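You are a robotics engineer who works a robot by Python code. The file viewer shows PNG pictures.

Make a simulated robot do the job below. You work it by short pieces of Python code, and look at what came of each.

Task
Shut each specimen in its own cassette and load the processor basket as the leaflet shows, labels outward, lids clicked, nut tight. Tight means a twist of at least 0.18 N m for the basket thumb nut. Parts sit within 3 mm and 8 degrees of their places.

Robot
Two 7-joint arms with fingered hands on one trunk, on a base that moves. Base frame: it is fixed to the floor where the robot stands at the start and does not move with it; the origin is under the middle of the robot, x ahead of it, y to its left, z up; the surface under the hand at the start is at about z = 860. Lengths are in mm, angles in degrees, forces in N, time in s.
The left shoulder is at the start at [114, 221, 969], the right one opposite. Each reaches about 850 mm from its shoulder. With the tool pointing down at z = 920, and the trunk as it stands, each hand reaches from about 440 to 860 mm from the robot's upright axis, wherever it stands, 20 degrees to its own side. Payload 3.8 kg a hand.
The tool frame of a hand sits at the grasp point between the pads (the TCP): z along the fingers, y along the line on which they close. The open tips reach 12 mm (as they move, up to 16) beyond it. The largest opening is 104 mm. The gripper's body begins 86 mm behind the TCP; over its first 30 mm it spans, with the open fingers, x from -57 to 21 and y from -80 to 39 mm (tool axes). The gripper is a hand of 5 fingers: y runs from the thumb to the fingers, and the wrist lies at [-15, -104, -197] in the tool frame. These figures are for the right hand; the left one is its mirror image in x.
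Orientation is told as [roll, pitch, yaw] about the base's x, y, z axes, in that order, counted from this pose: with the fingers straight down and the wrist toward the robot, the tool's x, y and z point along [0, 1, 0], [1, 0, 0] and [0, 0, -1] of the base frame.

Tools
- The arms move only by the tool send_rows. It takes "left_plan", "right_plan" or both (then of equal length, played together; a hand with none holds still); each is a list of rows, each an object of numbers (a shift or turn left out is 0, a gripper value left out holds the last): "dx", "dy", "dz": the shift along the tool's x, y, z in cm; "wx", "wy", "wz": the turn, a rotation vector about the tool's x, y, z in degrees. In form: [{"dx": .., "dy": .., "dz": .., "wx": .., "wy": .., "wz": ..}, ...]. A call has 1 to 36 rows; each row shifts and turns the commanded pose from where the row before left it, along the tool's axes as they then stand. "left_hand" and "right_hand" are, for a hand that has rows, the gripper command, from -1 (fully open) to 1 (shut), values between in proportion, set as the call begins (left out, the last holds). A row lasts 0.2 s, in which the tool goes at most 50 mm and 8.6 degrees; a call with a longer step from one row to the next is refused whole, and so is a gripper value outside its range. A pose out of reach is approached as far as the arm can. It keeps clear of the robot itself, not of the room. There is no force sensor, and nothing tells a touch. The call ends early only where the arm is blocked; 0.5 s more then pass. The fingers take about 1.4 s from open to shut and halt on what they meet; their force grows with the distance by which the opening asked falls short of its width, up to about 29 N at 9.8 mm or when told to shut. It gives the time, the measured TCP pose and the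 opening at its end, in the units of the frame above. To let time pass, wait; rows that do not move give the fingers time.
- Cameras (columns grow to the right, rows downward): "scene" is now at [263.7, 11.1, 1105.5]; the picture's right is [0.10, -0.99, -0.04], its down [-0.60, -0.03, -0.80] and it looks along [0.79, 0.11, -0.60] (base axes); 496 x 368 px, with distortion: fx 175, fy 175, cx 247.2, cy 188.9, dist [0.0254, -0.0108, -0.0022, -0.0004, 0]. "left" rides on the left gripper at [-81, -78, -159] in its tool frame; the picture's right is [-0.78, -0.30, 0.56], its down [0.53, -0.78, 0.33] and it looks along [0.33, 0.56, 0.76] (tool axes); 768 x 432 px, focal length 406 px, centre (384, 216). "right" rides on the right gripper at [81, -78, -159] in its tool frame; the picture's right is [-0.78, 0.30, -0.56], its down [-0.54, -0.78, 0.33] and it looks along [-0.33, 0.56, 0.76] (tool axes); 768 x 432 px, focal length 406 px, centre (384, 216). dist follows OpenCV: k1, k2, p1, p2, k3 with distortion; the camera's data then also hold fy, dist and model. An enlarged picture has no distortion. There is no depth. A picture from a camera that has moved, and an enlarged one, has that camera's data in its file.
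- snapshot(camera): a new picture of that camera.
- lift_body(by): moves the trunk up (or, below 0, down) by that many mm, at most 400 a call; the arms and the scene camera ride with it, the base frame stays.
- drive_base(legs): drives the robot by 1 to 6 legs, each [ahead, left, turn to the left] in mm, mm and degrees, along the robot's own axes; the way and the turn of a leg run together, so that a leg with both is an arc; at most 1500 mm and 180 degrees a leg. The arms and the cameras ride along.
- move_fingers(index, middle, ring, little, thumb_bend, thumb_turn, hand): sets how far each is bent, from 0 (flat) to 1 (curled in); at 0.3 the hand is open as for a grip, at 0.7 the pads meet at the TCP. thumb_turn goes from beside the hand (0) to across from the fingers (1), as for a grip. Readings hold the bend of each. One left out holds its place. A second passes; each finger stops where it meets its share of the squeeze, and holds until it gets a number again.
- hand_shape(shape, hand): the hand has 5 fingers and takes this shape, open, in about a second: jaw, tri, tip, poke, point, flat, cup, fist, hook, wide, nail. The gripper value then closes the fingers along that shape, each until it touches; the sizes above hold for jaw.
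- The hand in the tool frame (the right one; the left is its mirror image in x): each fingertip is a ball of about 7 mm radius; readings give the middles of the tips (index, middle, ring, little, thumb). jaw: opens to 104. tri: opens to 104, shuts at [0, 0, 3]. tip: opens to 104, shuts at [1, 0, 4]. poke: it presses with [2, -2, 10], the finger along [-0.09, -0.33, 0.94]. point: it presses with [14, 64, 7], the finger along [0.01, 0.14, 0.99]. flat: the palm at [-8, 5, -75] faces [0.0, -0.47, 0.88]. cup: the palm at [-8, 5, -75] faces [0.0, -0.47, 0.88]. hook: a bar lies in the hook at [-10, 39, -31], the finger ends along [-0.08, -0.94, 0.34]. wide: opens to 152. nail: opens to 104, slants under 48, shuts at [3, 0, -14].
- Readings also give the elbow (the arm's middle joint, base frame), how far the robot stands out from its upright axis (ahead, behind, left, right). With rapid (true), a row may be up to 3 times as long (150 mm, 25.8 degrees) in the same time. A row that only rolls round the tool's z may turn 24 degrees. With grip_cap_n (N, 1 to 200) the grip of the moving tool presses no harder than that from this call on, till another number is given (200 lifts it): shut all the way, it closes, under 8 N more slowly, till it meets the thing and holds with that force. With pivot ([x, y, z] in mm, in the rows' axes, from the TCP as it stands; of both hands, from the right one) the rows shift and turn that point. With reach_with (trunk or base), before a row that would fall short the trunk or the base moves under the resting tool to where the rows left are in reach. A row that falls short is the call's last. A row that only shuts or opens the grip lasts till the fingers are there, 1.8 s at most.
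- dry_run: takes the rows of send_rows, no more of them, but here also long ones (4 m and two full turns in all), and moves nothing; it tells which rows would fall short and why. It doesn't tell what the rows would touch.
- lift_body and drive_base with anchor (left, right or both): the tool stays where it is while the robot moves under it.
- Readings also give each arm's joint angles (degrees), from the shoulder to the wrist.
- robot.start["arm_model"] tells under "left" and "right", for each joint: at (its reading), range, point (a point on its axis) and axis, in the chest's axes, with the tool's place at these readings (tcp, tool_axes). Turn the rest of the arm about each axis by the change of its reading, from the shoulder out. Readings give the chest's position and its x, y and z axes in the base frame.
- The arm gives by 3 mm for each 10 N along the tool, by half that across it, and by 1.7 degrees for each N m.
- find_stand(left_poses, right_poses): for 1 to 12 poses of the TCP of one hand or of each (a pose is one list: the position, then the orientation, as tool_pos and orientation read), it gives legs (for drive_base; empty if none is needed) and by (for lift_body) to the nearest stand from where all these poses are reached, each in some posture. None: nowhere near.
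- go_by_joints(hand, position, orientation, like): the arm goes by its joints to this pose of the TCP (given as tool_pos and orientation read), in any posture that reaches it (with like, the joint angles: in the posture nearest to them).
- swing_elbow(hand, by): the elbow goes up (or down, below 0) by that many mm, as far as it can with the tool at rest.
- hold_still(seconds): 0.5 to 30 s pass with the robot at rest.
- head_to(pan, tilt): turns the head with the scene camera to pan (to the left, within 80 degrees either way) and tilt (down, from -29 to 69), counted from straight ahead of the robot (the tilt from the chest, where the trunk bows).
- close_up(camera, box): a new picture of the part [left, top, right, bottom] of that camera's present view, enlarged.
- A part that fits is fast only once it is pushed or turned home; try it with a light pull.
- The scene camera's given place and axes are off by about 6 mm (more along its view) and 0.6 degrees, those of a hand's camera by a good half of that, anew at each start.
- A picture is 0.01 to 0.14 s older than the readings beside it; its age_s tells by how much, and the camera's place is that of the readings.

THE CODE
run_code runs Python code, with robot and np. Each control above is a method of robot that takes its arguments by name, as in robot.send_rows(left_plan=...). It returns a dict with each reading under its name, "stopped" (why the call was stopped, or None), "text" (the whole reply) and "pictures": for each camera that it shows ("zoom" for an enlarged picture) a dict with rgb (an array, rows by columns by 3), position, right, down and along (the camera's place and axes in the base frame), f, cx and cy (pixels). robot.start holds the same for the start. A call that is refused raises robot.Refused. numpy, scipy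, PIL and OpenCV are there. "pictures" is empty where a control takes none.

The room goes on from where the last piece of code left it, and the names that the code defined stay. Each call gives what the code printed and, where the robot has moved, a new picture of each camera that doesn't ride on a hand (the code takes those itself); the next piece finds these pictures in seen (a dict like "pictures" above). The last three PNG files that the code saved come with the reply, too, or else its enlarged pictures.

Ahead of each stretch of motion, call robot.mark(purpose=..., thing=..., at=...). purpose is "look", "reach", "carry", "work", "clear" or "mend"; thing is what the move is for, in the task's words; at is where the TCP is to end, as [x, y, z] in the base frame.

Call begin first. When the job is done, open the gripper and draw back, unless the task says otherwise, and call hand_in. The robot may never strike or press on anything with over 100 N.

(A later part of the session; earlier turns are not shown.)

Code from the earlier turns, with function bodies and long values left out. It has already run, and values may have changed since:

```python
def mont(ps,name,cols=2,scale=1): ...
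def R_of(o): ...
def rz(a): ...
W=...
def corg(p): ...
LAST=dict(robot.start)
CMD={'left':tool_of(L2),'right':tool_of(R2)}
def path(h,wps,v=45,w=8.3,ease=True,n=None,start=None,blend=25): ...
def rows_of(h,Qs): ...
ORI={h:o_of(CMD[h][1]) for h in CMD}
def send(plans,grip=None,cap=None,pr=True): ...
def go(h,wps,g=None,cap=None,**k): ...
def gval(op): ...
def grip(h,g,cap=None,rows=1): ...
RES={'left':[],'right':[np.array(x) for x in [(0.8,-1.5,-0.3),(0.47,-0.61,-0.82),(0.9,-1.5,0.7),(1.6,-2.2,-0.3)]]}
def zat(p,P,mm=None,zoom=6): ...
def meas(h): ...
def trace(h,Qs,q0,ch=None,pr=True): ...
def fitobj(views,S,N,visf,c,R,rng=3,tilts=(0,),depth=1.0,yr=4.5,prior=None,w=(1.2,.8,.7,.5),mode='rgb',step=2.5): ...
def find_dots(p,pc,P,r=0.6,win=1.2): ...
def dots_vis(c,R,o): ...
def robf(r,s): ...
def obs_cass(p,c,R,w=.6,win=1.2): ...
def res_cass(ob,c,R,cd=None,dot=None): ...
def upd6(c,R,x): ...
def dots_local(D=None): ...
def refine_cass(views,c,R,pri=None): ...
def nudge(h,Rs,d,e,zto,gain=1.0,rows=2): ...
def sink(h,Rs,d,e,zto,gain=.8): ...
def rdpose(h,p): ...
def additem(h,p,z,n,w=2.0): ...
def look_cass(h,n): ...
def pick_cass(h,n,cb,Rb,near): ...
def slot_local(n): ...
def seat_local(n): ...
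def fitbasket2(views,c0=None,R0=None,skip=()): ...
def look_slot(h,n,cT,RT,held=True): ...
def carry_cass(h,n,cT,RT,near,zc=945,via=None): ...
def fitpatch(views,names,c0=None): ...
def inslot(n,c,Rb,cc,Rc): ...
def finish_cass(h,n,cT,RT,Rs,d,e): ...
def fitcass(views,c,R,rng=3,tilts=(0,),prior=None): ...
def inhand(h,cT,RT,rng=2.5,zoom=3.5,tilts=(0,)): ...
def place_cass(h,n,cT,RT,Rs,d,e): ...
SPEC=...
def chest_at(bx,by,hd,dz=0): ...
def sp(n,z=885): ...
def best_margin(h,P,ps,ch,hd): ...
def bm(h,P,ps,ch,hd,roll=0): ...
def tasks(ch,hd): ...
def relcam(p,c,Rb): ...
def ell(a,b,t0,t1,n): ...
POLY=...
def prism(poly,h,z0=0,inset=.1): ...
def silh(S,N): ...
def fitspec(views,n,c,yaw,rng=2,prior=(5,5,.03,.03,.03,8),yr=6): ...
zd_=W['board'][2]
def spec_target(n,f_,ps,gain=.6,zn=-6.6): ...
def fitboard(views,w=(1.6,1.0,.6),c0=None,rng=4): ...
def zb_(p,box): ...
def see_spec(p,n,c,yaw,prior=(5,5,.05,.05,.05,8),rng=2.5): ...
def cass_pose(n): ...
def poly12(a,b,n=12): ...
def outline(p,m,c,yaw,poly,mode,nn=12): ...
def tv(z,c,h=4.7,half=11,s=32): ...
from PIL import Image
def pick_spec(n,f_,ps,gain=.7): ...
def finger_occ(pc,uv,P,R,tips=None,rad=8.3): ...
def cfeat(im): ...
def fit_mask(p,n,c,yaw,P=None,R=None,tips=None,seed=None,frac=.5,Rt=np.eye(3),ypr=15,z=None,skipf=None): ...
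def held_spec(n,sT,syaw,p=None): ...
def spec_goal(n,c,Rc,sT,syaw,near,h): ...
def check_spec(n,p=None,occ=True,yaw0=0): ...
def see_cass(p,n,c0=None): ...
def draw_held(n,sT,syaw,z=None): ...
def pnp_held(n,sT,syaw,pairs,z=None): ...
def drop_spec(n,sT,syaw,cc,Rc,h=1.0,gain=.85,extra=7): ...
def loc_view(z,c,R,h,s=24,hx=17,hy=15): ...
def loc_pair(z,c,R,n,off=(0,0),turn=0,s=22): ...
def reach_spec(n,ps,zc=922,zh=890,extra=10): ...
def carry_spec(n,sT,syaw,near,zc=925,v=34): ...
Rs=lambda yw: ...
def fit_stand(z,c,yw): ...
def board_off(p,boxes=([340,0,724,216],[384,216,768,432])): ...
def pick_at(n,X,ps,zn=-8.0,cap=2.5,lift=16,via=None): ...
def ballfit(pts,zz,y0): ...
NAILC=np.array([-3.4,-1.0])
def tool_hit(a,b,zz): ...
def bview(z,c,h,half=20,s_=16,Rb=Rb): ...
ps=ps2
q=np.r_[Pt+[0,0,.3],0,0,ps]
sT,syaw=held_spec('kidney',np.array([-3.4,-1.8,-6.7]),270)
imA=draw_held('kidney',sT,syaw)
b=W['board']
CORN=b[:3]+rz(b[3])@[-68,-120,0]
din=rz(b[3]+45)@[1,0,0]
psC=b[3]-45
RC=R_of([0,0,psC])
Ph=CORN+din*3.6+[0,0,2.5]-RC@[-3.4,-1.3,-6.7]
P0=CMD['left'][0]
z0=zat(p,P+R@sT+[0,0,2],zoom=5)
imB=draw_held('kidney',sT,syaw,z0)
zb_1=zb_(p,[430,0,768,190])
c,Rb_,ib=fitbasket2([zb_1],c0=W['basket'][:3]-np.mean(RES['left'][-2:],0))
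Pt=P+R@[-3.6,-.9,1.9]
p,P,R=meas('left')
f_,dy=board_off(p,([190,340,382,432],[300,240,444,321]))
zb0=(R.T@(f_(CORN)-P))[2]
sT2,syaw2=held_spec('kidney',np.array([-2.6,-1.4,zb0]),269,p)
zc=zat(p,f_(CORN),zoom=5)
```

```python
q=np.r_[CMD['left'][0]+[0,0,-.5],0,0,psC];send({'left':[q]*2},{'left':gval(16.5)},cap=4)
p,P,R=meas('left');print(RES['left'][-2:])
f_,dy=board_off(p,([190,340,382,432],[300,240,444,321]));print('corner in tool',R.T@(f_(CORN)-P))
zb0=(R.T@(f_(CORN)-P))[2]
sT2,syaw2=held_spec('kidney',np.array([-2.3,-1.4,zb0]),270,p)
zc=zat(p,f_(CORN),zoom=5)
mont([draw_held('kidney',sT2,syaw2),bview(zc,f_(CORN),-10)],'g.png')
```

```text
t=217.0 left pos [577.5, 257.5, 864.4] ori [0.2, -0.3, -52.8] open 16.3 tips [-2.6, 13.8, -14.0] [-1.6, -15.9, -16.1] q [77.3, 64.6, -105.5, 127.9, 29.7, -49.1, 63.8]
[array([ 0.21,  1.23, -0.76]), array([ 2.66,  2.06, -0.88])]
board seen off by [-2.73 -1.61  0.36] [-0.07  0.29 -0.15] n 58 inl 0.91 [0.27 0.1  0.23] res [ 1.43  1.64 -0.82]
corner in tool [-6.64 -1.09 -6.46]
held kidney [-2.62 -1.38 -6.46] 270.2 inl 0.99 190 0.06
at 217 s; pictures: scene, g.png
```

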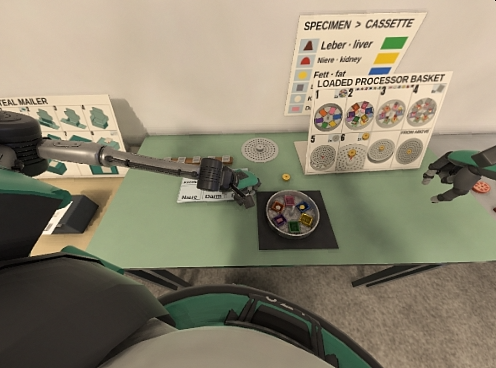

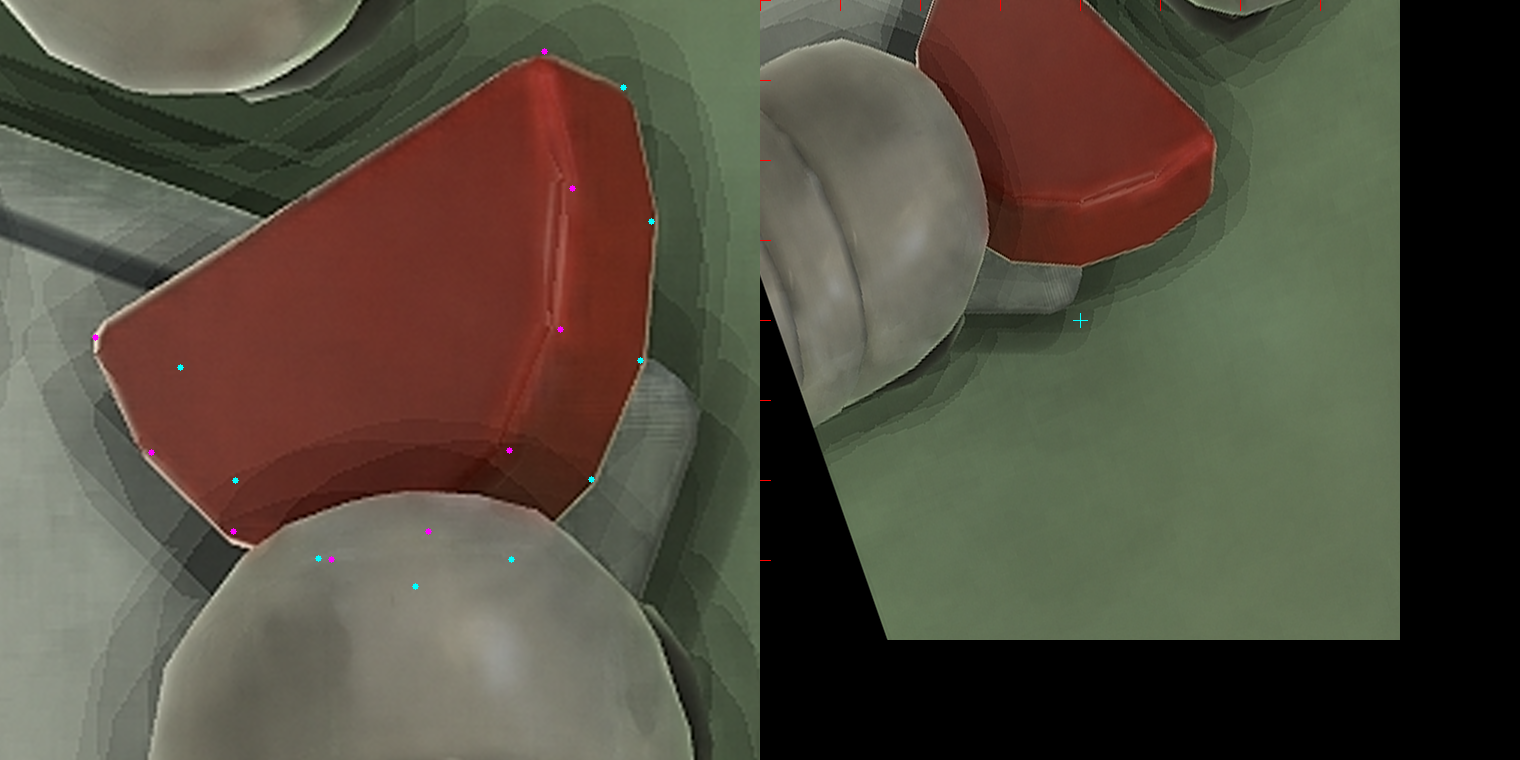

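```python
Pt=P+R@[-.1,0,4.1]
robot.mark(purpose='reach',thing='kidney specimen',at=[round(float(x)) for x in Pt])
go('left',[(Pt,psC)],v=4)
p,P,R=meas('left');print(RES['left'][-2:])
f_,dy=board_off(p,([190,340,382,432],[300,240,444,321]));print('corner in tool',R.T@(f_(CORN)-P))
zb0=(R.T@(f_(CORN)-P))[2]
sT2,syaw2=held_spec('kidney',np.array([-2.5,-1.4,zb0]),270,p);imA=draw_held('kidney',sT2,syaw2)
assert -11.6<zb0<-9.4
grip('left',1,cap=2,rows=3)
sT,syaw=held_spec('kidney',sT2,syaw2);imB=draw_held('kidney',sT,syaw)
mont([imA,imB],'g.png')
```

```text
t=217.7 left pos [576.1, 255.8, 859.0] ori [0.2, -0.3, -53.0] open 16.4 tips [-2.6, 13.8, -14.0] [-1.6, -15.9, -16.1] q [76.6, 64.1, -105.6, 127.3, 28.7, -48.9, 64.4]
[array([ 0.02,  0.35, -1.  ]), array([ 1.34,  0.42, -2.18])]
board seen off by [-0.46 -0.57  0.53] [-0.02  0.03 -0.29] n 52 inl 0.92 [0.37 0.12 0.28] res [ 0.68  0.38 -1.59]
corner in tool [ -4.19  -0.89 -10.31]
held kidney [ -0.41  -0.66 -10.31] 268.6 inl 1.0 153 0.09
t=218.9 left pos [575.9, 255.7, 858.9] ori [0.2, -0.2, -52.9] open 9.0 tips [-2.9, 11.9, -13.3] [-2.1, -12.8, -16.1] q [76.5, 64.0, -105.6, 127.3, 28.6, -48.9, 64.5]
held kidney [  0.33   0.04 -10.31] 260.2 inl 0.99 117 0.1
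at 219 s; pictures: scene, g.png
```

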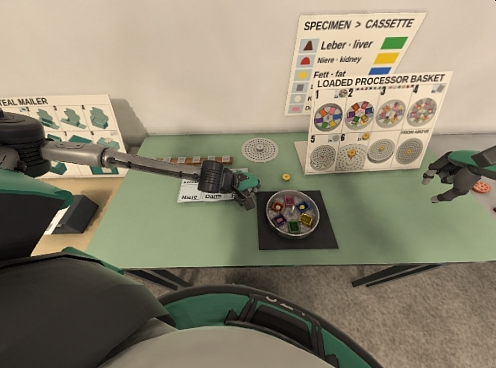

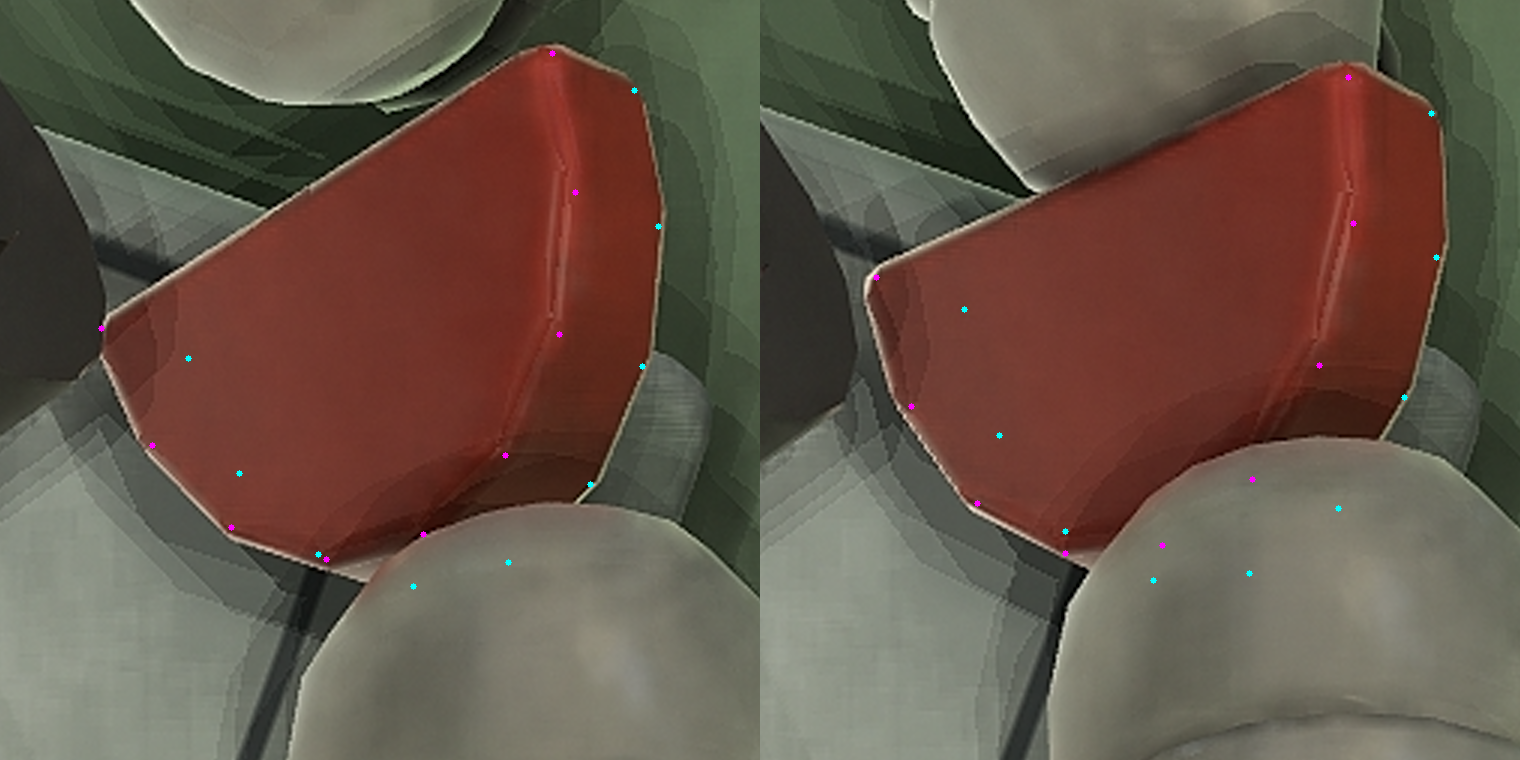

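```python
P,R=CMD['left'];ps=psC-6;Pt=P+R@[2.6,.3,0]
q0=np.r_[P,0,0,psC];q1=np.r_[Pt,0,0,ps]
robot.mark(purpose='mend',thing='kidney specimen',at=[round(float(x)) for x in Pt])
send({'left':[q0,q0,(q0+q1)/2,q1]},{'left':gval(16)},cap=4)
p,P,R=meas('left');print(RES['left'][-2:])
f_,dy=board_off(p,([190,340,382,432],[300,240,444,321]));print('corner in tool',R.T@(f_(CORN)-P))
zb0=(R.T@(f_(CORN)-P))[2]
sT2,syaw2=held_spec('kidney',np.array([-2.3,-.5,zb0]),266,p);imA=draw_held('kidney',sT2,syaw2)
mont([imA],'g.png')
```

```text
t=220.8 left pos [577.6, 256.5, 859.2] ori [0.1, -0.1, -59.0] open 17.0 tips [-3.4, 15.7, -13.9] [-2.2, -16.4, -14.4] q [78.3, 65.5, -106.7, 126.3, 33.5, -43.6, 55.6]
[array([ 0.02,  0.66, -0.65]), array([ 0.58, -0.21, -1.98])]
board seen off by [-0.68 -1.79  0.6 ] [-0.08  0.18  0.14] n 51 inl 0.98 [0.37 0.09 0.31] res [ 0.3   0.23 -1.32]
corner in tool [ -7.31   1.42 -10.69]
held kidney [ -3.     0.14 -10.69] 268.2 inl 0.86 204 0.03
at 221 s; pictures: scene, g.png
```

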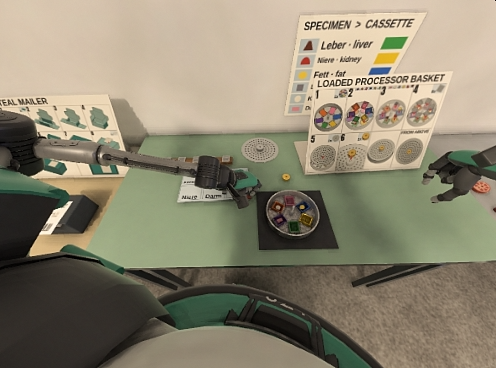

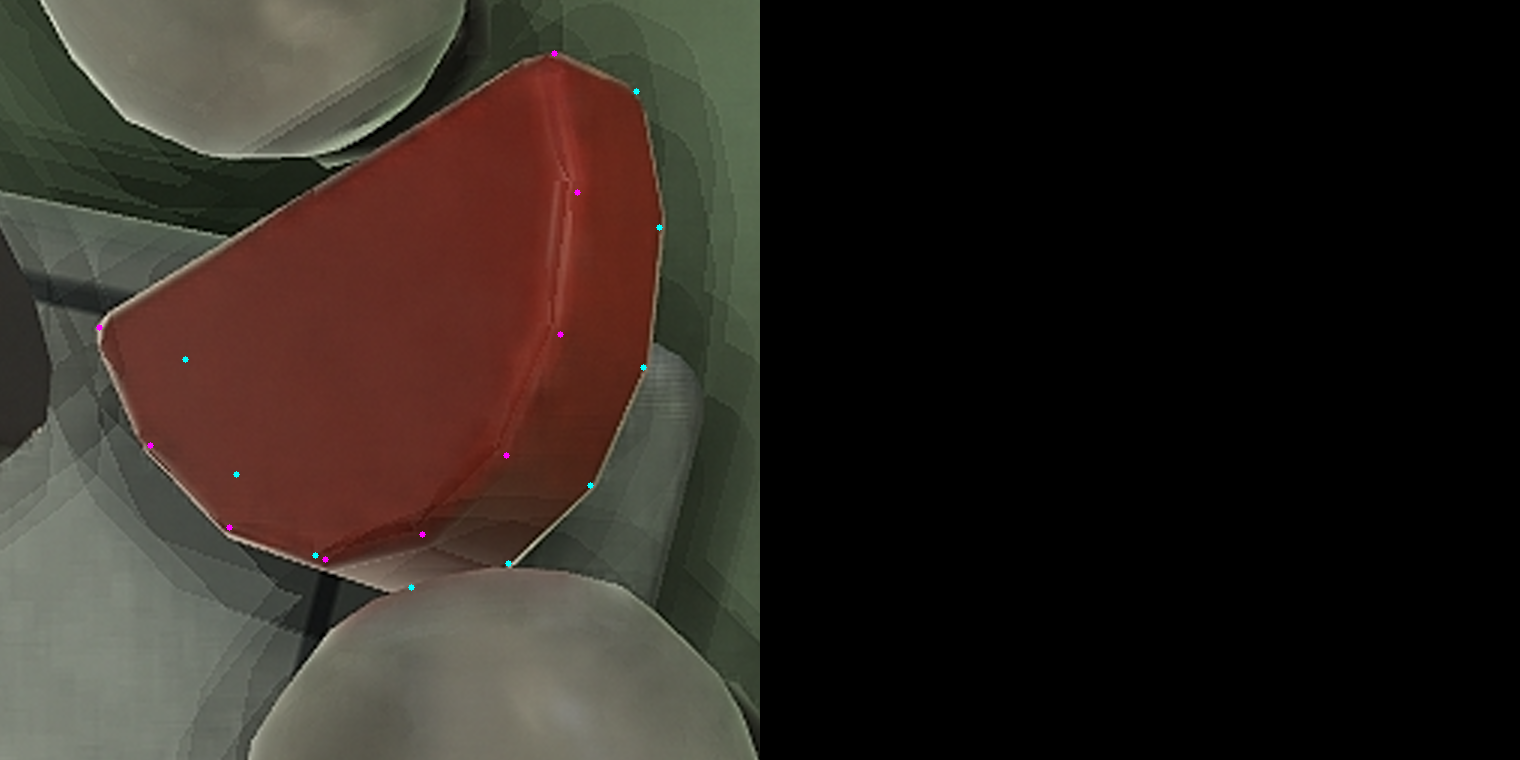

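```python
robot.mark(purpose='reach',thing='kidney specimen',at=[round(float(x)) for x in Pt])
grip('left',1,cap=2,rows=3)
sT,syaw=held_spec('kidney',sT2,syaw2);imA=draw_held('kidney',sT,syaw)
assert abs(sT[0]+3.4)<1.6
robot.mark(purpose='carry',thing='kidney specimen',at=[465,103,873])
go('left',[(Pt+[0,0,14],ps)],v=6)
p,P,R=meas('left');z0=zat(p,P+R@sT+[0,0,2],zoom=5);imB=draw_held('kidney',sT,syaw,z0)
mont([imA,imB],'g.png')
```

```text
t=222.1 left pos [577.8, 256.3, 859.0] ori [0.1, 0.0, -59.1] open 11.6 tips [-3.0, 12.1, -14.0] [-2.0, -13.6, -14.6] q [78.3, 65.5, -106.7, 126.2, 33.6, -43.5, 55.4]
held kidney [ -2.25  -0.08 -10.69] 265.3 inl 1.0 129 0.06
t=223.2 left pos [578.4, 257.5, 873.3] ori [0.1, 0.0, -59.1] open 11.7 tips [-3.0, 12.1, -14.0] [-2.0, -13.6, -14.6] q [79.8, 66.5, -106.0, 127.7, 36.1, -44.6, 54.0]
at 223 s; pictures: scene, g.png
```

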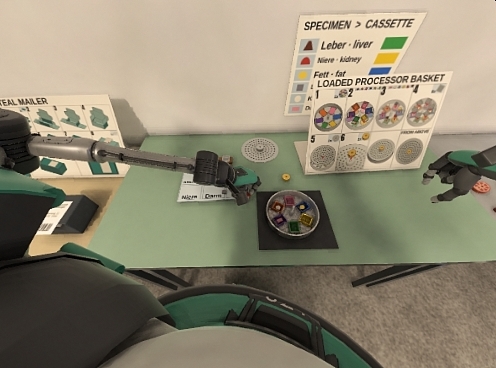

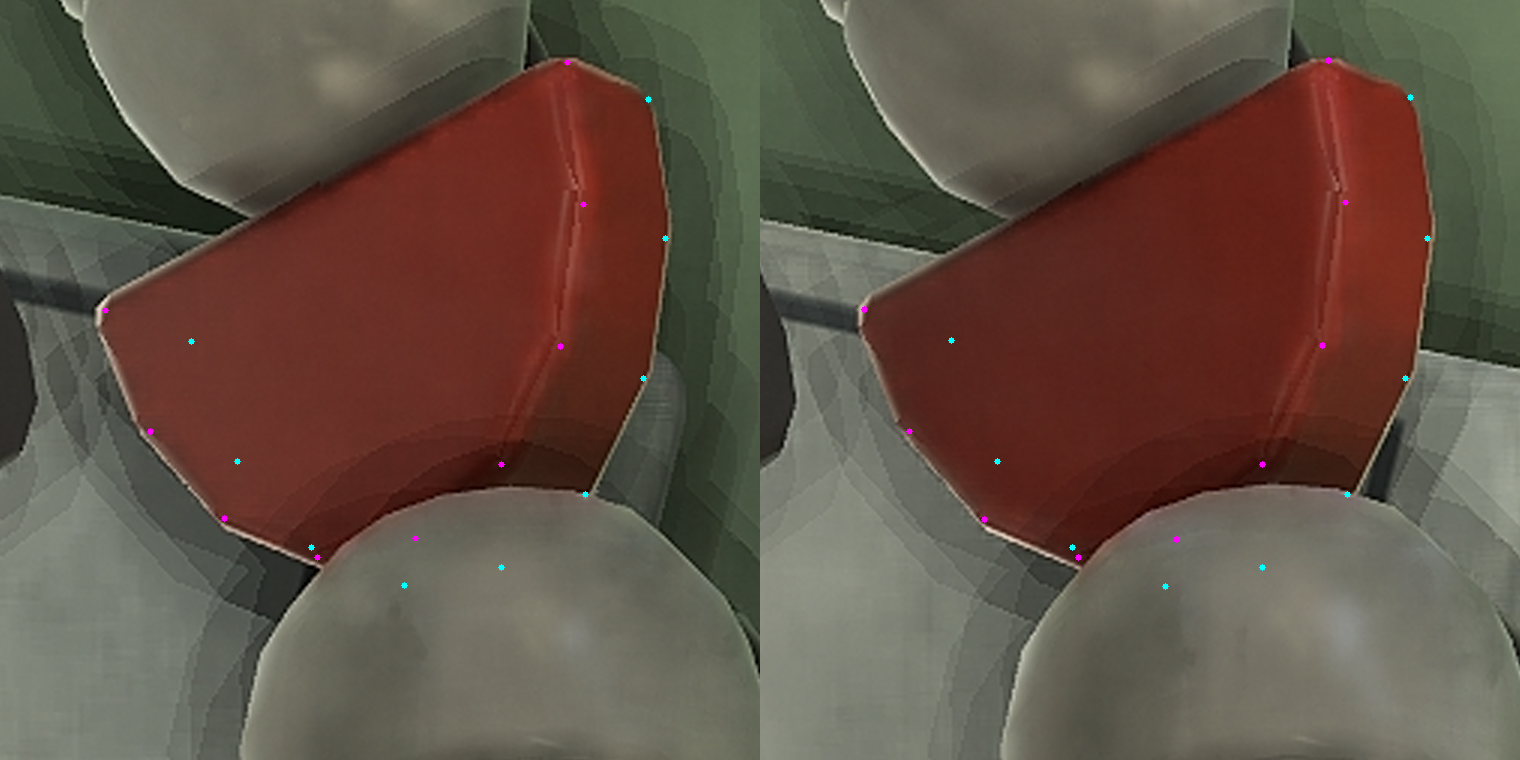

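```python
sTk=sT.copy();sTd=np.array([sT[0],sT[1],-6.6])
carry_spec('kidney',sTd,syaw,-40,zc=922,v=28)
p,P,R=meas('left');z0=zat(p,P+R@sTk+[0,0,2],zoom=5);imC=draw_held('kidney',sTk,syaw,z0)
cc,Rc=see_cass(p,'yellow')
print(spec_goal('kidney',cc,Rc,sTd,syaw,-40,1.0),CMD['left'][0])
mont([imB,imC,see_cass.last[2]['ims'][1]],'g.png')
```

```text
!! off by 4.783418185598701
t=225.9 left pos [463.8, 106.7, 875.7] ori [0.3, -0.2, -35.4] open 8.8 tips [-2.6, 10.6, -13.2] [-3.4, -12.9, -15.1] q [74.7, 22.0, -101.7, 116.6, 28.4, -85.2, 97.2]
basket seen off by [-1.28 -2.41  2.46] [ 0.27  0.49 -9.79] inl 0.49 365 88 res [-0.    2.44 -2.09]
(array([461.61, 101.46, 877.98]), np.float64(-34.99565470523021)) [462.67 104.05 879.52]
at 226 s; pictures: scene, g.png
```

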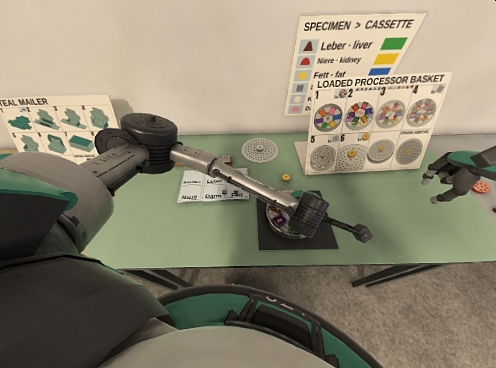

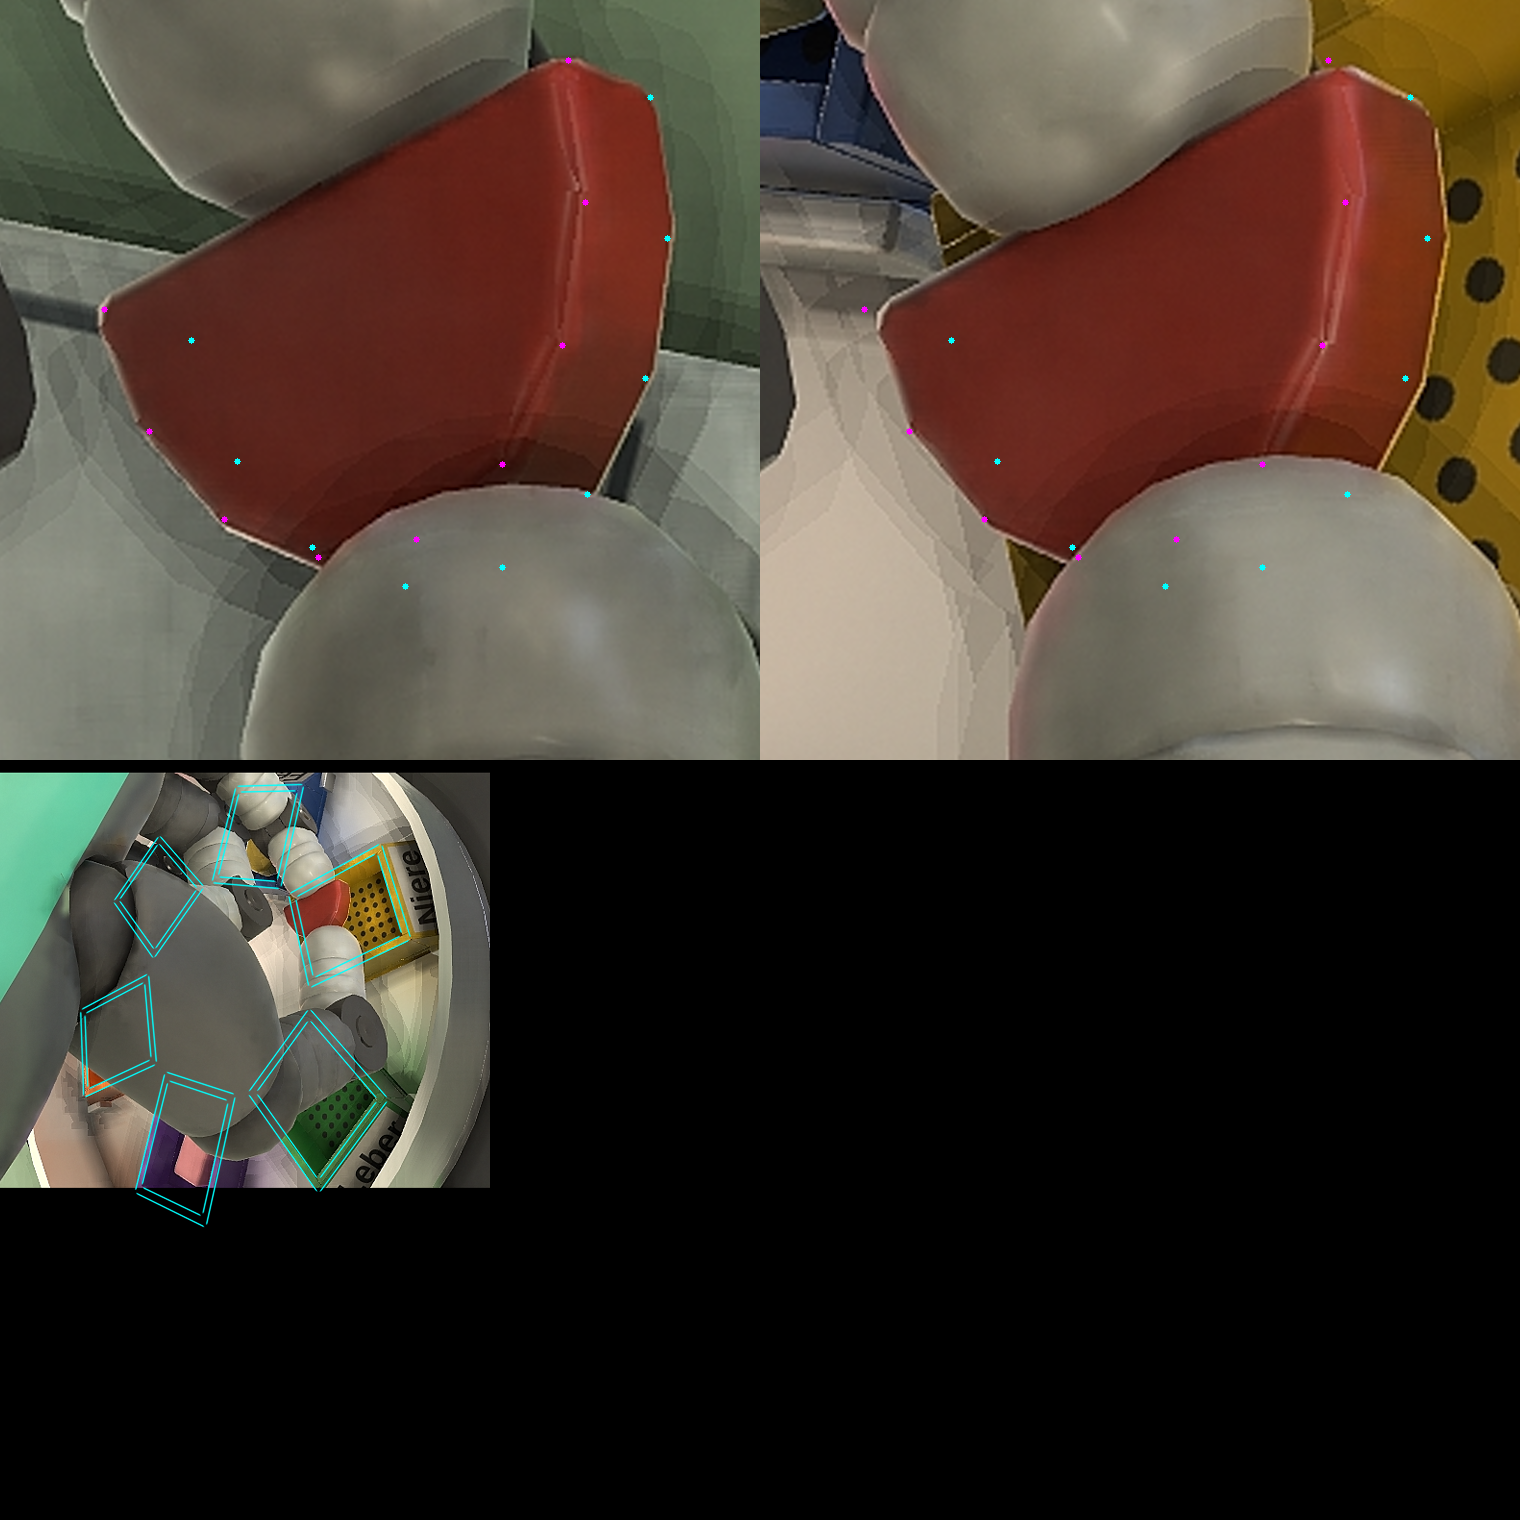

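```python
sTd=np.array([-2.4,-.2,-6.6]);syaw=264.5
def settle_over(n,sTd,syaw,cc,Rc,h=1.0,gain=.85):
    P,R=CMD['left'];Pt,ps=spec_goal(n,cc,Rc,sTd,syaw,ORI['left'][2],h)
    Pt[:2]=P[:2]+(Pt[:2]-P[:2])*gain
    go('left',[(Pt,ps)],v=3)
    p,P,R=meas('left');cc,Rc=see_cass(p,SPEC[n][2]);Pt,ps=spec_goal(n,cc,Rc,sTd,syaw,ORI['left'][2],h)
    print('still off by',Pt-P,ps-ORI['left'][2]);return p,cc,Rc,Pt-P
def let_go(n,extra=7):
    robot.mark(purpose='clear',thing=n+' specimen',at=[round(float(x)) for x in CMD['left'][0]+[0,0,45]])
    grip('left',gval(np.ptp(POLY[n][:,1])+extra),cap=4,rows=1)
def result(n):
    p,P,R=meas('left');cc,Rc=see_cass(p,SPEC[n][2])
    z=zat(p,cc+Rc@[-4.5,0,5],zoom=5.5);z3=zat(p,cc+Rc@[-4.5,0,5],zoom=4)
    c2,R2,i=refine_cass([z,z3],cc,Rc,[1,1,1,.3,.3,1]);print(Rc.T@(c2-cc),i['inl'],i['n'],i['nd'],i['dmed'])
    result.last=(z,c2,R2);Image.fromarray(loc_pair(z,c2,R2,n)).save('h.png')
p,cc,Rc,e=settle_over('kidney',sTd,syaw,cc,Rc)
P,R=CMD['left'];imD=draw_held('kidney',sTk,265.3,zat(p,P+R@sTk+[0,0,2],zoom=5));mont([imC,imD],'g.png')
if np.linalg.norm(e[:2])<1.0:
    let_go('kidney');result('kidney')
```

```text
t=226.4 left pos [463.9, 102.8, 876.8] ori [0.0, 0.1, -34.3] open 8.8 tips [-2.6, 10.6, -13.2] [-3.4, -12.9, -15.1] q [74.5, 21.3, -101.2, 115.7, 28.9, -85.9, 97.7]
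basket seen off by [-0.75 -2.16  0.15] [  0.14   0.07 -10.25] inl 0.52 372 95 res [ 1.51  1.54 -0.1 ]
still off by [ 0.04  0.13 -2.38] -0.46483847359451147
t=227.6 left pos [463.9, 102.7, 876.8] ori [0.1, 0.1, -34.4] open 15.8 tips [-3.4, 16.0, -13.3] [-2.4, -17.4, -15.3] q [74.5, 21.3, -101.2, 115.7, 28.9, -85.9, 97.6]
basket seen off by [-1.48 -1.97  0.89] [ 0.15  0.18 -9.91] inl 0.52 372 51 res [ 1.48  1.48 -0.14]
[-0.51  0.47 -1.06] 0.8540145985401459 137 26 0.04119024163970062
at 228 s; pictures: scene, g.png, h.png
```

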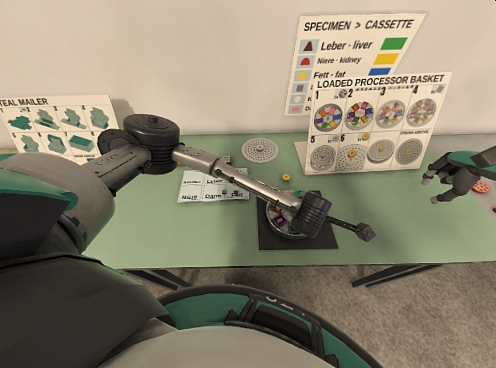

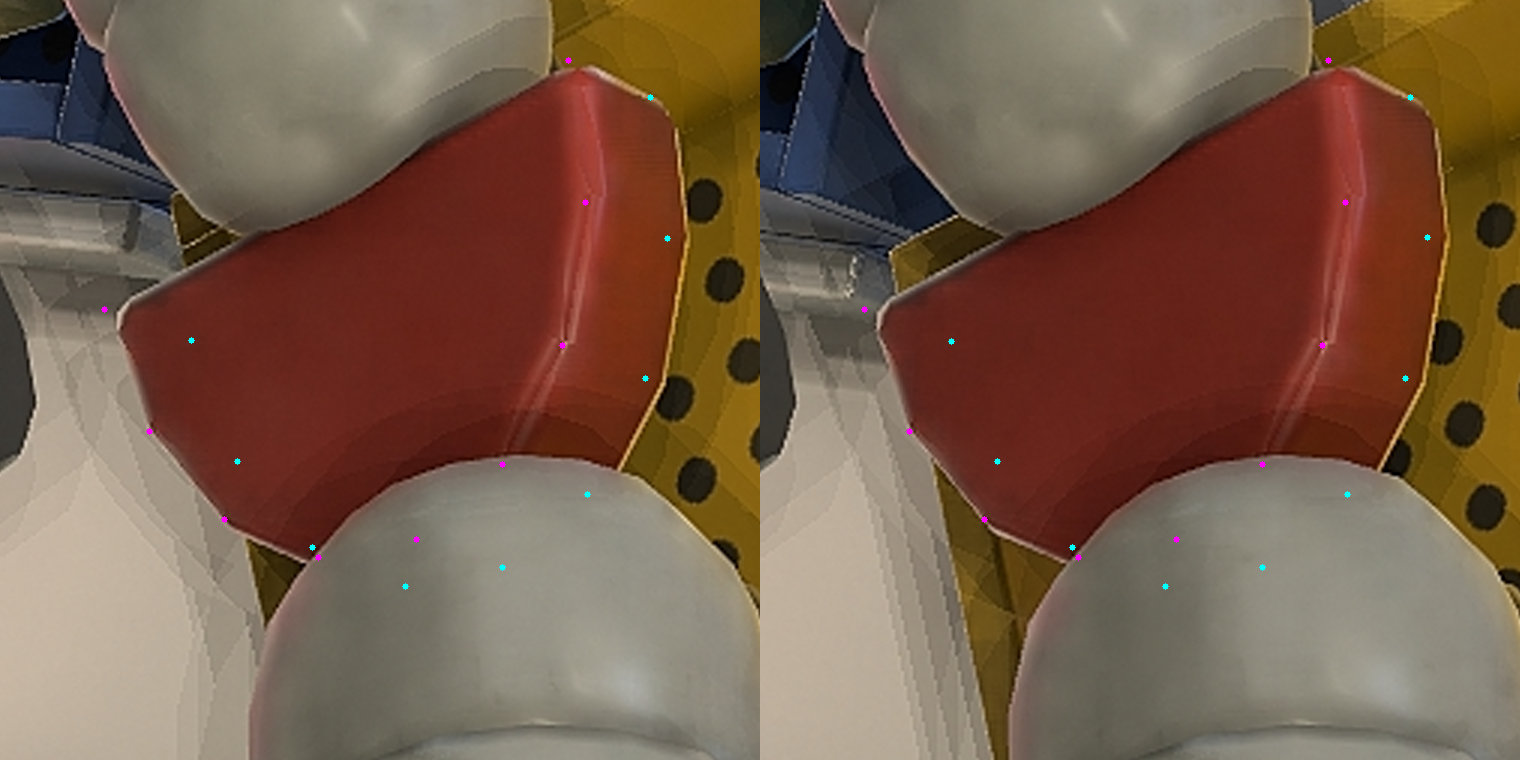

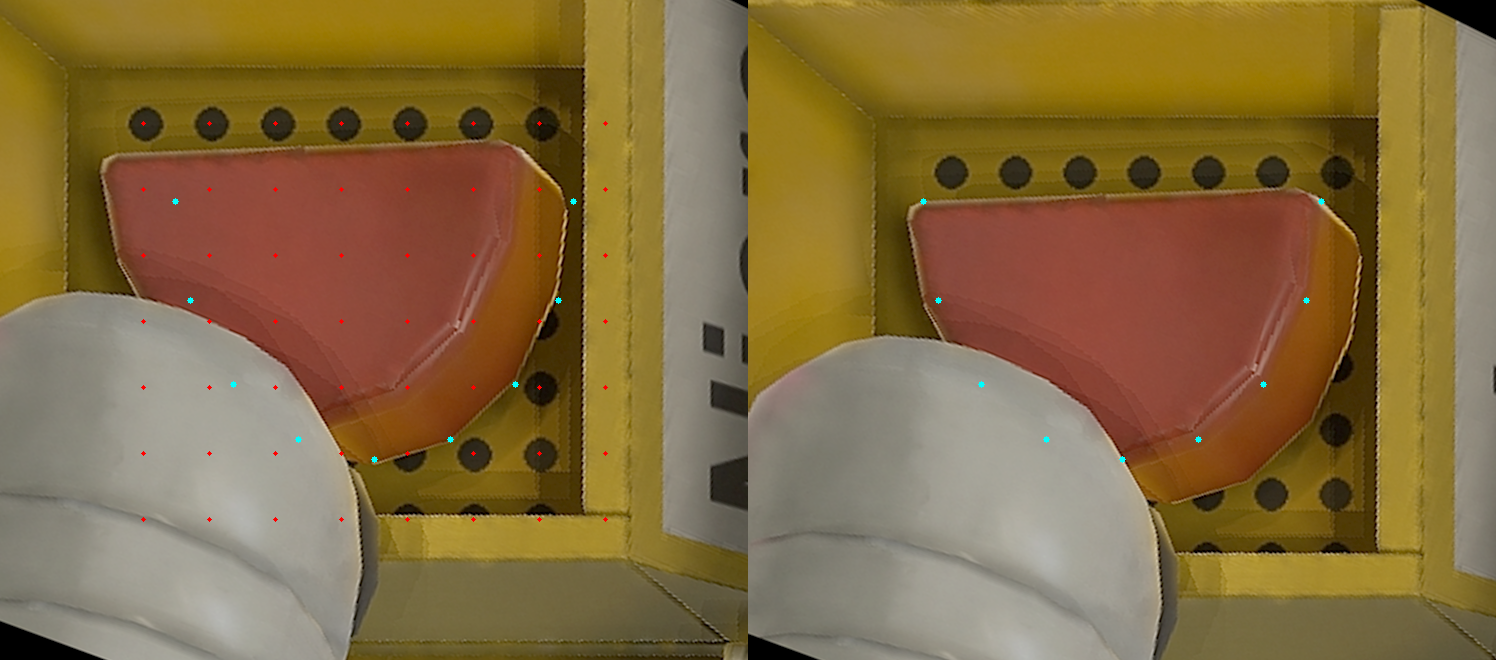

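```python
p,P,R=meas('left');pcl=corg(p)
def tool_ray(pc,u,v,P,R):
    d=pc['along']+pc['right']*(u-pc['cx'])/pc['f']+pc['down']*(v-pc['cy'])/pc['f'];return R.T@(pc['position']-P),R.T@d
for nm,(u,v) in (('thumb joint cap',(409,357)),('index joint cap',(358,210)),('middle joint cap',(343,272))):
    O,d=tool_ray(pcl,u,v,P,R)
    print(nm,[np.round(O+d*(x-O[0])/d[0],1) for x in ((-14,-12,-10) if nm[0]!='m' else (2,4,6))])
for n,ps in (('liver',-126.3),('lung',-101.8)):
    Pt=spec_target(n,lambda X:X,ps);Pg,pg=spec_goal(n,*cass_pose(SPEC[n][2]),np.array([-3.4,-1.5,-6.6]),270 if n=='liver' else 90,-100,5);print(n,Pt,Pg,pg)
    oth='lung' if n=='liver' else 'liver';print(' other in tool',R_of([0,0,ps]).T@(np.array([*SPEC[oth][0],zd_+5])-Pt))
```

```text
thumb joint cap [array([-14. , -42.9, -29.8]), array([-12. , -41.7, -26. ]), array([-10. , -40.6, -22.2])]
index joint cap [array([-14. ,  24.2, -31.1]), array([-12. ,  27.3, -27.3]), array([-10. ,  30.3, -23.5])]
middle joint cap [array([  2. ,   1. , -31.6]), array([  4. ,   3. , -28.5]), array([  6. ,   4.9, -25.4])]
liver [607.   291.64 864.28] [448.04 142.56 879.52] -100.09520459288339
 other in tool [-20.35 -35.96 -11.6 ]
lung [615.01 330.99 864.28] [536.02 126.18 879.52] -100.1
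 other in tool [ -2.47  37.84 -11.6 ]
at 228 s; pictures: none, as the robot has not moved
```

```python
P0=CMD['left'][0]
w1=[([P0[0],P0[1],922],ORI['left'][2]),([607,291.6,922],-126.3),([607,291.6,880],-126.3)]
Q1=path('left',w1,blend=14,v=40);o1,_=trace('left',Q1,LAST['left_joint angles']);print(np.round(o1[-1]))
w2=[([607,291.6,922],-126.3),([448,142.6,922],-100.1),([448,142.6,880],-100.1)]
Q2=path('left',w2,blend=14,v=25,start=(Q1[-1][:3],Q1[-1][3:]));o2,_=trace('left',Q2,o1[-1]);print(np.c_[np.round(Q2)[:,[0,1,2,5]],np.round(o2)])
r=robot.dry_run(left_plan=rows_of('left',Q1+Q2));print(r['text'].split('\n')[0])
```

```text
left margins [27, 22, 19, 17, 16, 16, 17, 19, 22, 26, 30, 34, 39, 42, 43] end [ 61.  63. -75. 101. 108. -62. -70.]
[ 61.  63. -75. 101. 108. -62. -70.]
left margins [42, 39, 36, 32, 29, 26, 24, 22, 21, 20, 21, 23, 24] end [ 53.  41. -76. 120.  54. -56.   5.]
[[ 607.  292.  894. -126.   60.   63.  -73.  102.  108.  -64.  -69.]
 [ 605.  290.  918. -126.   61.   64.  -70.  105.  108.  -66.  -66.]
 [ 587.  273.  922. -123.   60.   63.  -69.  108.  104.  -63.  -58.]
 [ 569.  256.  922. -120.   60.   62.  -70.  112.  100.  -60.  -51.]
 [ 551.  239.  922. -117.   59.   60.  -70.  115.   95.  -58.  -42.]
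 [ 533.  222.  922. -114.   59.   58.  -70.  118.   89.  -57.  -34.]
 [ 515.  205.  922. -111.   59.   56.  -71.  120.   83.  -56.  -25.]
 [ 497.  188.  922. -108.   58.   53.  -72.  122.   76.  -56.  -16.]
 [ 478.  171.  922. -105.   58.   49.  -73.  123.   69.  -56.   -6.]
 [ 460.  154.  922. -102.   58.   45.  -74.  124.   62.  -58.    2.]
 [ 448.  143.  909. -100.   56.   42.  -75.  123.   57.  -58.    7.]
 [ 448.  143.  890. -100.   54.   42.  -76.  121.   55.  -56.    6.]
 [ 448.  143.  880. -100.   53.   41.  -76.  120.   54.  -56.    5.]]
every row is in reach
at 228 s; pictures: scene
```

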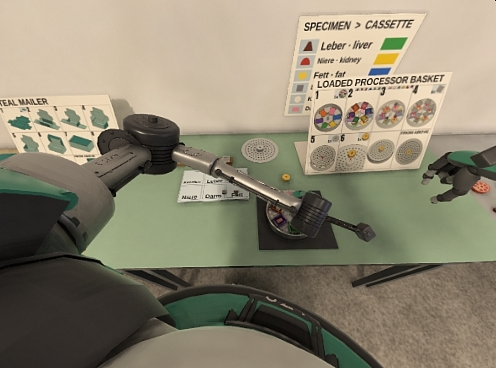

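```python
n='liver';L,f_,dy=None,None,None
P0=CMD['left'][0];ps=-126.3;Pt=spec_target(n,lambda X:X,ps)
robot.mark(purpose='reach',thing='liver specimen',at=[round(float(x)) for x in Pt])
go('left',[([P0[0],P0[1],922],ORI['left'][2]),([Pt[0],Pt[1],922],ps),([Pt[0],Pt[1],879],ps)],g=gval(23),blend=14,v=40)
L,P,R=meas('left');print(RES['left'][-2:])
f_,dy=board_off(L,([300,170,556,314],[280,260,586,432]))
X=f_([*SPEC[n][0],zd_]);cc,yw,i=fit_mask(L,n,X,143.7+dy,P,R);print(cc-X,yw-dy,i['inl'],i['n'],i['grow'])
mont([i['im'],L],'g.png')
```

```text
t=231.0 left pos [609.7, 291.6, 881.1] ori [0.1, -0.1, -126.3] open 22.6 tips [-3.1, 19.0, -14.5] [-3.0, -18.2, -14.8] q [86.3, 62.8, -106.0, 101.3, 120.7, -52.5, -75.5]
[array([-0.53,  2.23,  2.34]), array([ 2.7 , -0.04,  2.1 ])]
board seen off by [-0.37  0.31 -1.37] [ 0.17 -0.02  0.46] n 81 inl 0.99 [0.07 0.16 0.37] res [1.09 1.09 2.22]
[-0.51 -0.06  0.  ] 143.99691052436896 0.7373737373737373 198 0.07
at 231 s; pictures: scene, g.png
```

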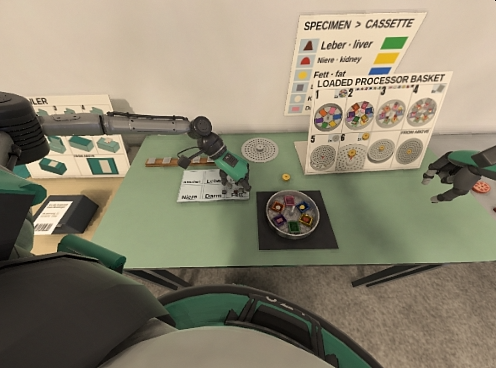

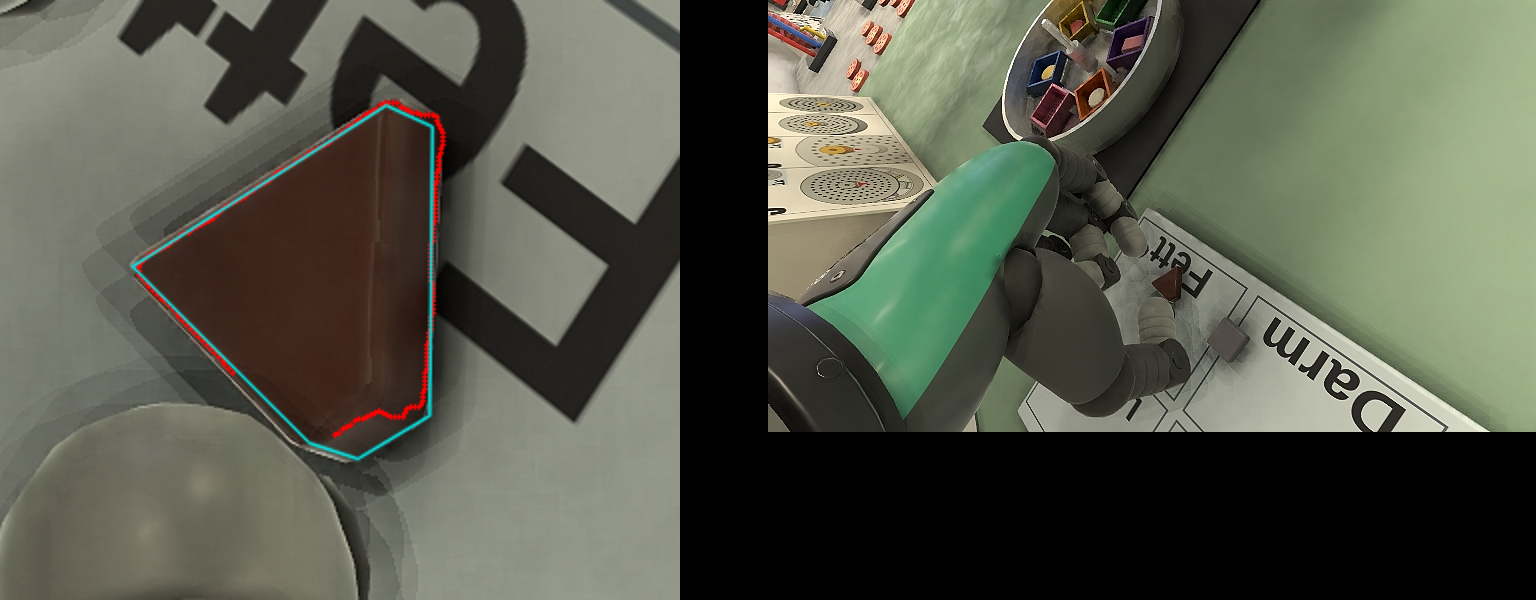

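```python
def down_on(n,cc,ps,zn,syaw,boxes,v=7):
    Pt=cc-R_of([0,0,ps])@[*NAILC,zn]
    go('left',[(Pt,ps)],v=v)
    L,P,R=meas('left');f_,dy=board_off(L,boxes);X=f_([*SPEC[n][0],zd_])
    c1,yw1,i=fit_mask(L,n,X,ps+syaw,P,R);sT=R.T@(c1-P);print('in tool',sT,yw1-ps,round(i['inl'],2),i['grow'],'by board',R.T@(X-P))
    mont([i['im'],i['z']],'g.png');return sT,yw1-ps
SPEC['liver']=(SPEC['liver'][0]+[-.3,0],143.9,'green')
ps=143.9+.2-270
sT,syaw=down_on('liver',f_([*SPEC[n][0],zd_]),ps,-5.3,270,([300,170,556,314],[280,260,586,432]))
```

```text
t=232.3 left pos [606.8, 292.0, 862.7] ori [0.1, -0.1, -125.8] open 22.6 tips [-3.1, 19.0, -14.5] [-3.0, -18.2, -14.8] q [84.2, 62.1, -106.1, 100.2, 120.3, -50.7, -76.4]
board seen off by [ 0.7  -0.79 -0.11] [0.07 0.04 0.3 ] n 66 inl 0.97 [0.06 0.23 0.47] res [ 0.48  1.26 -0.53]
in tool [-2.22 -0.59 -6.73] 269.87104429769715 0.79 0.13 by board [-2.13 -0.74 -6.73]
at 232 s; pictures: scene, g.png
```

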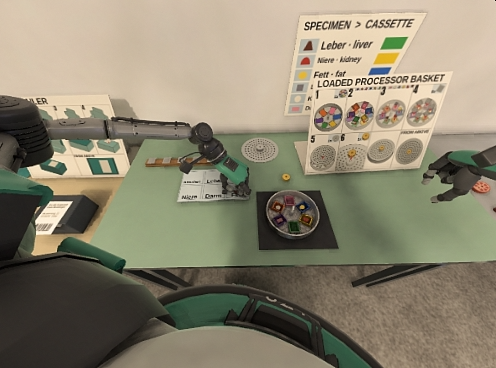

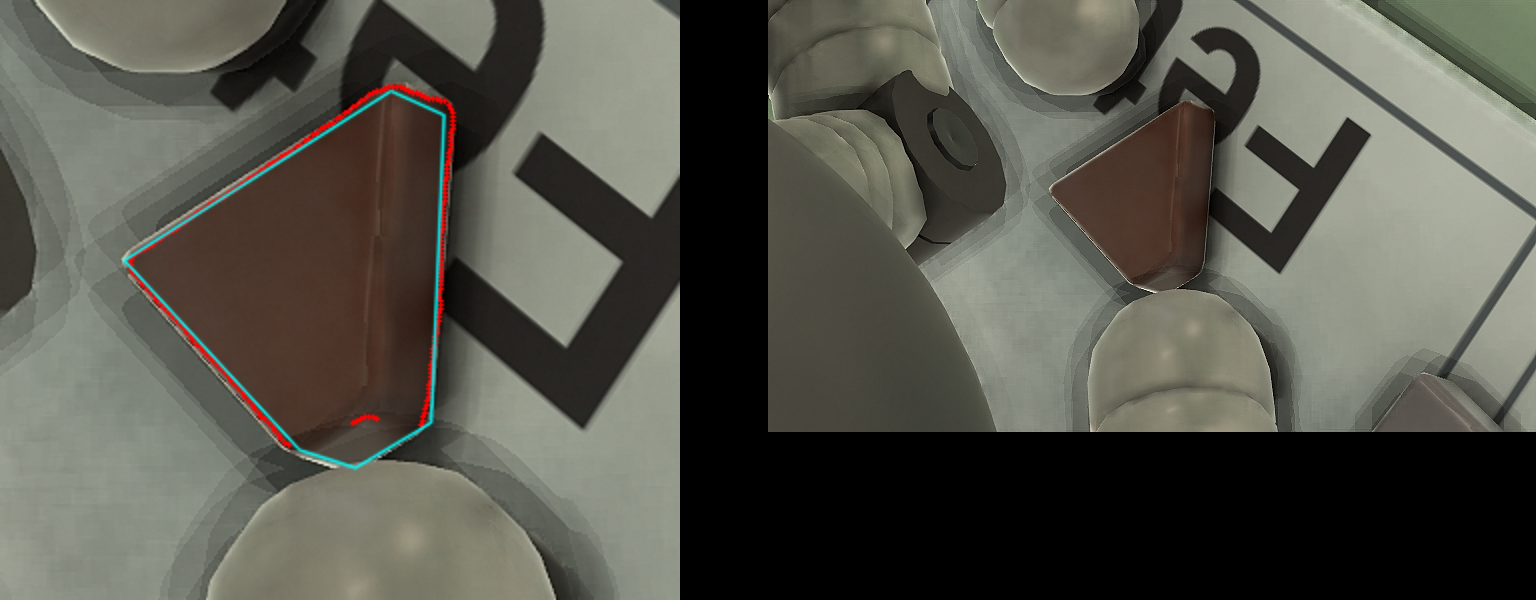

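```python
P,R=CMD['left'];Pt=P+R@[.9,0,-.3]
q=np.r_[Pt,0,0,ps];send({'left':[q]*5},{'left':1},cap=5)
sT,syaw=held_spec('liver',np.array([-3.3,-1.5,-6.0]),270)
imA=draw_held('liver',sT,syaw);Image.fromarray(imA).save('g.png')
```

```text
t=234.0 left pos [607.7, 292.4, 864.2] ori [0.2, -0.1, -125.8] open 9.2 tips [-4.4, 10.9, -13.3] [-3.3, -14.0, -14.6] q [84.2, 61.9, -106.0, 100.0, 120.4, -50.8, -76.5]
held liver [-2.55 -0.93 -6.  ] 267.1 inl 0.79 121 0.06
at 234 s; pictures: scene, g.png
```

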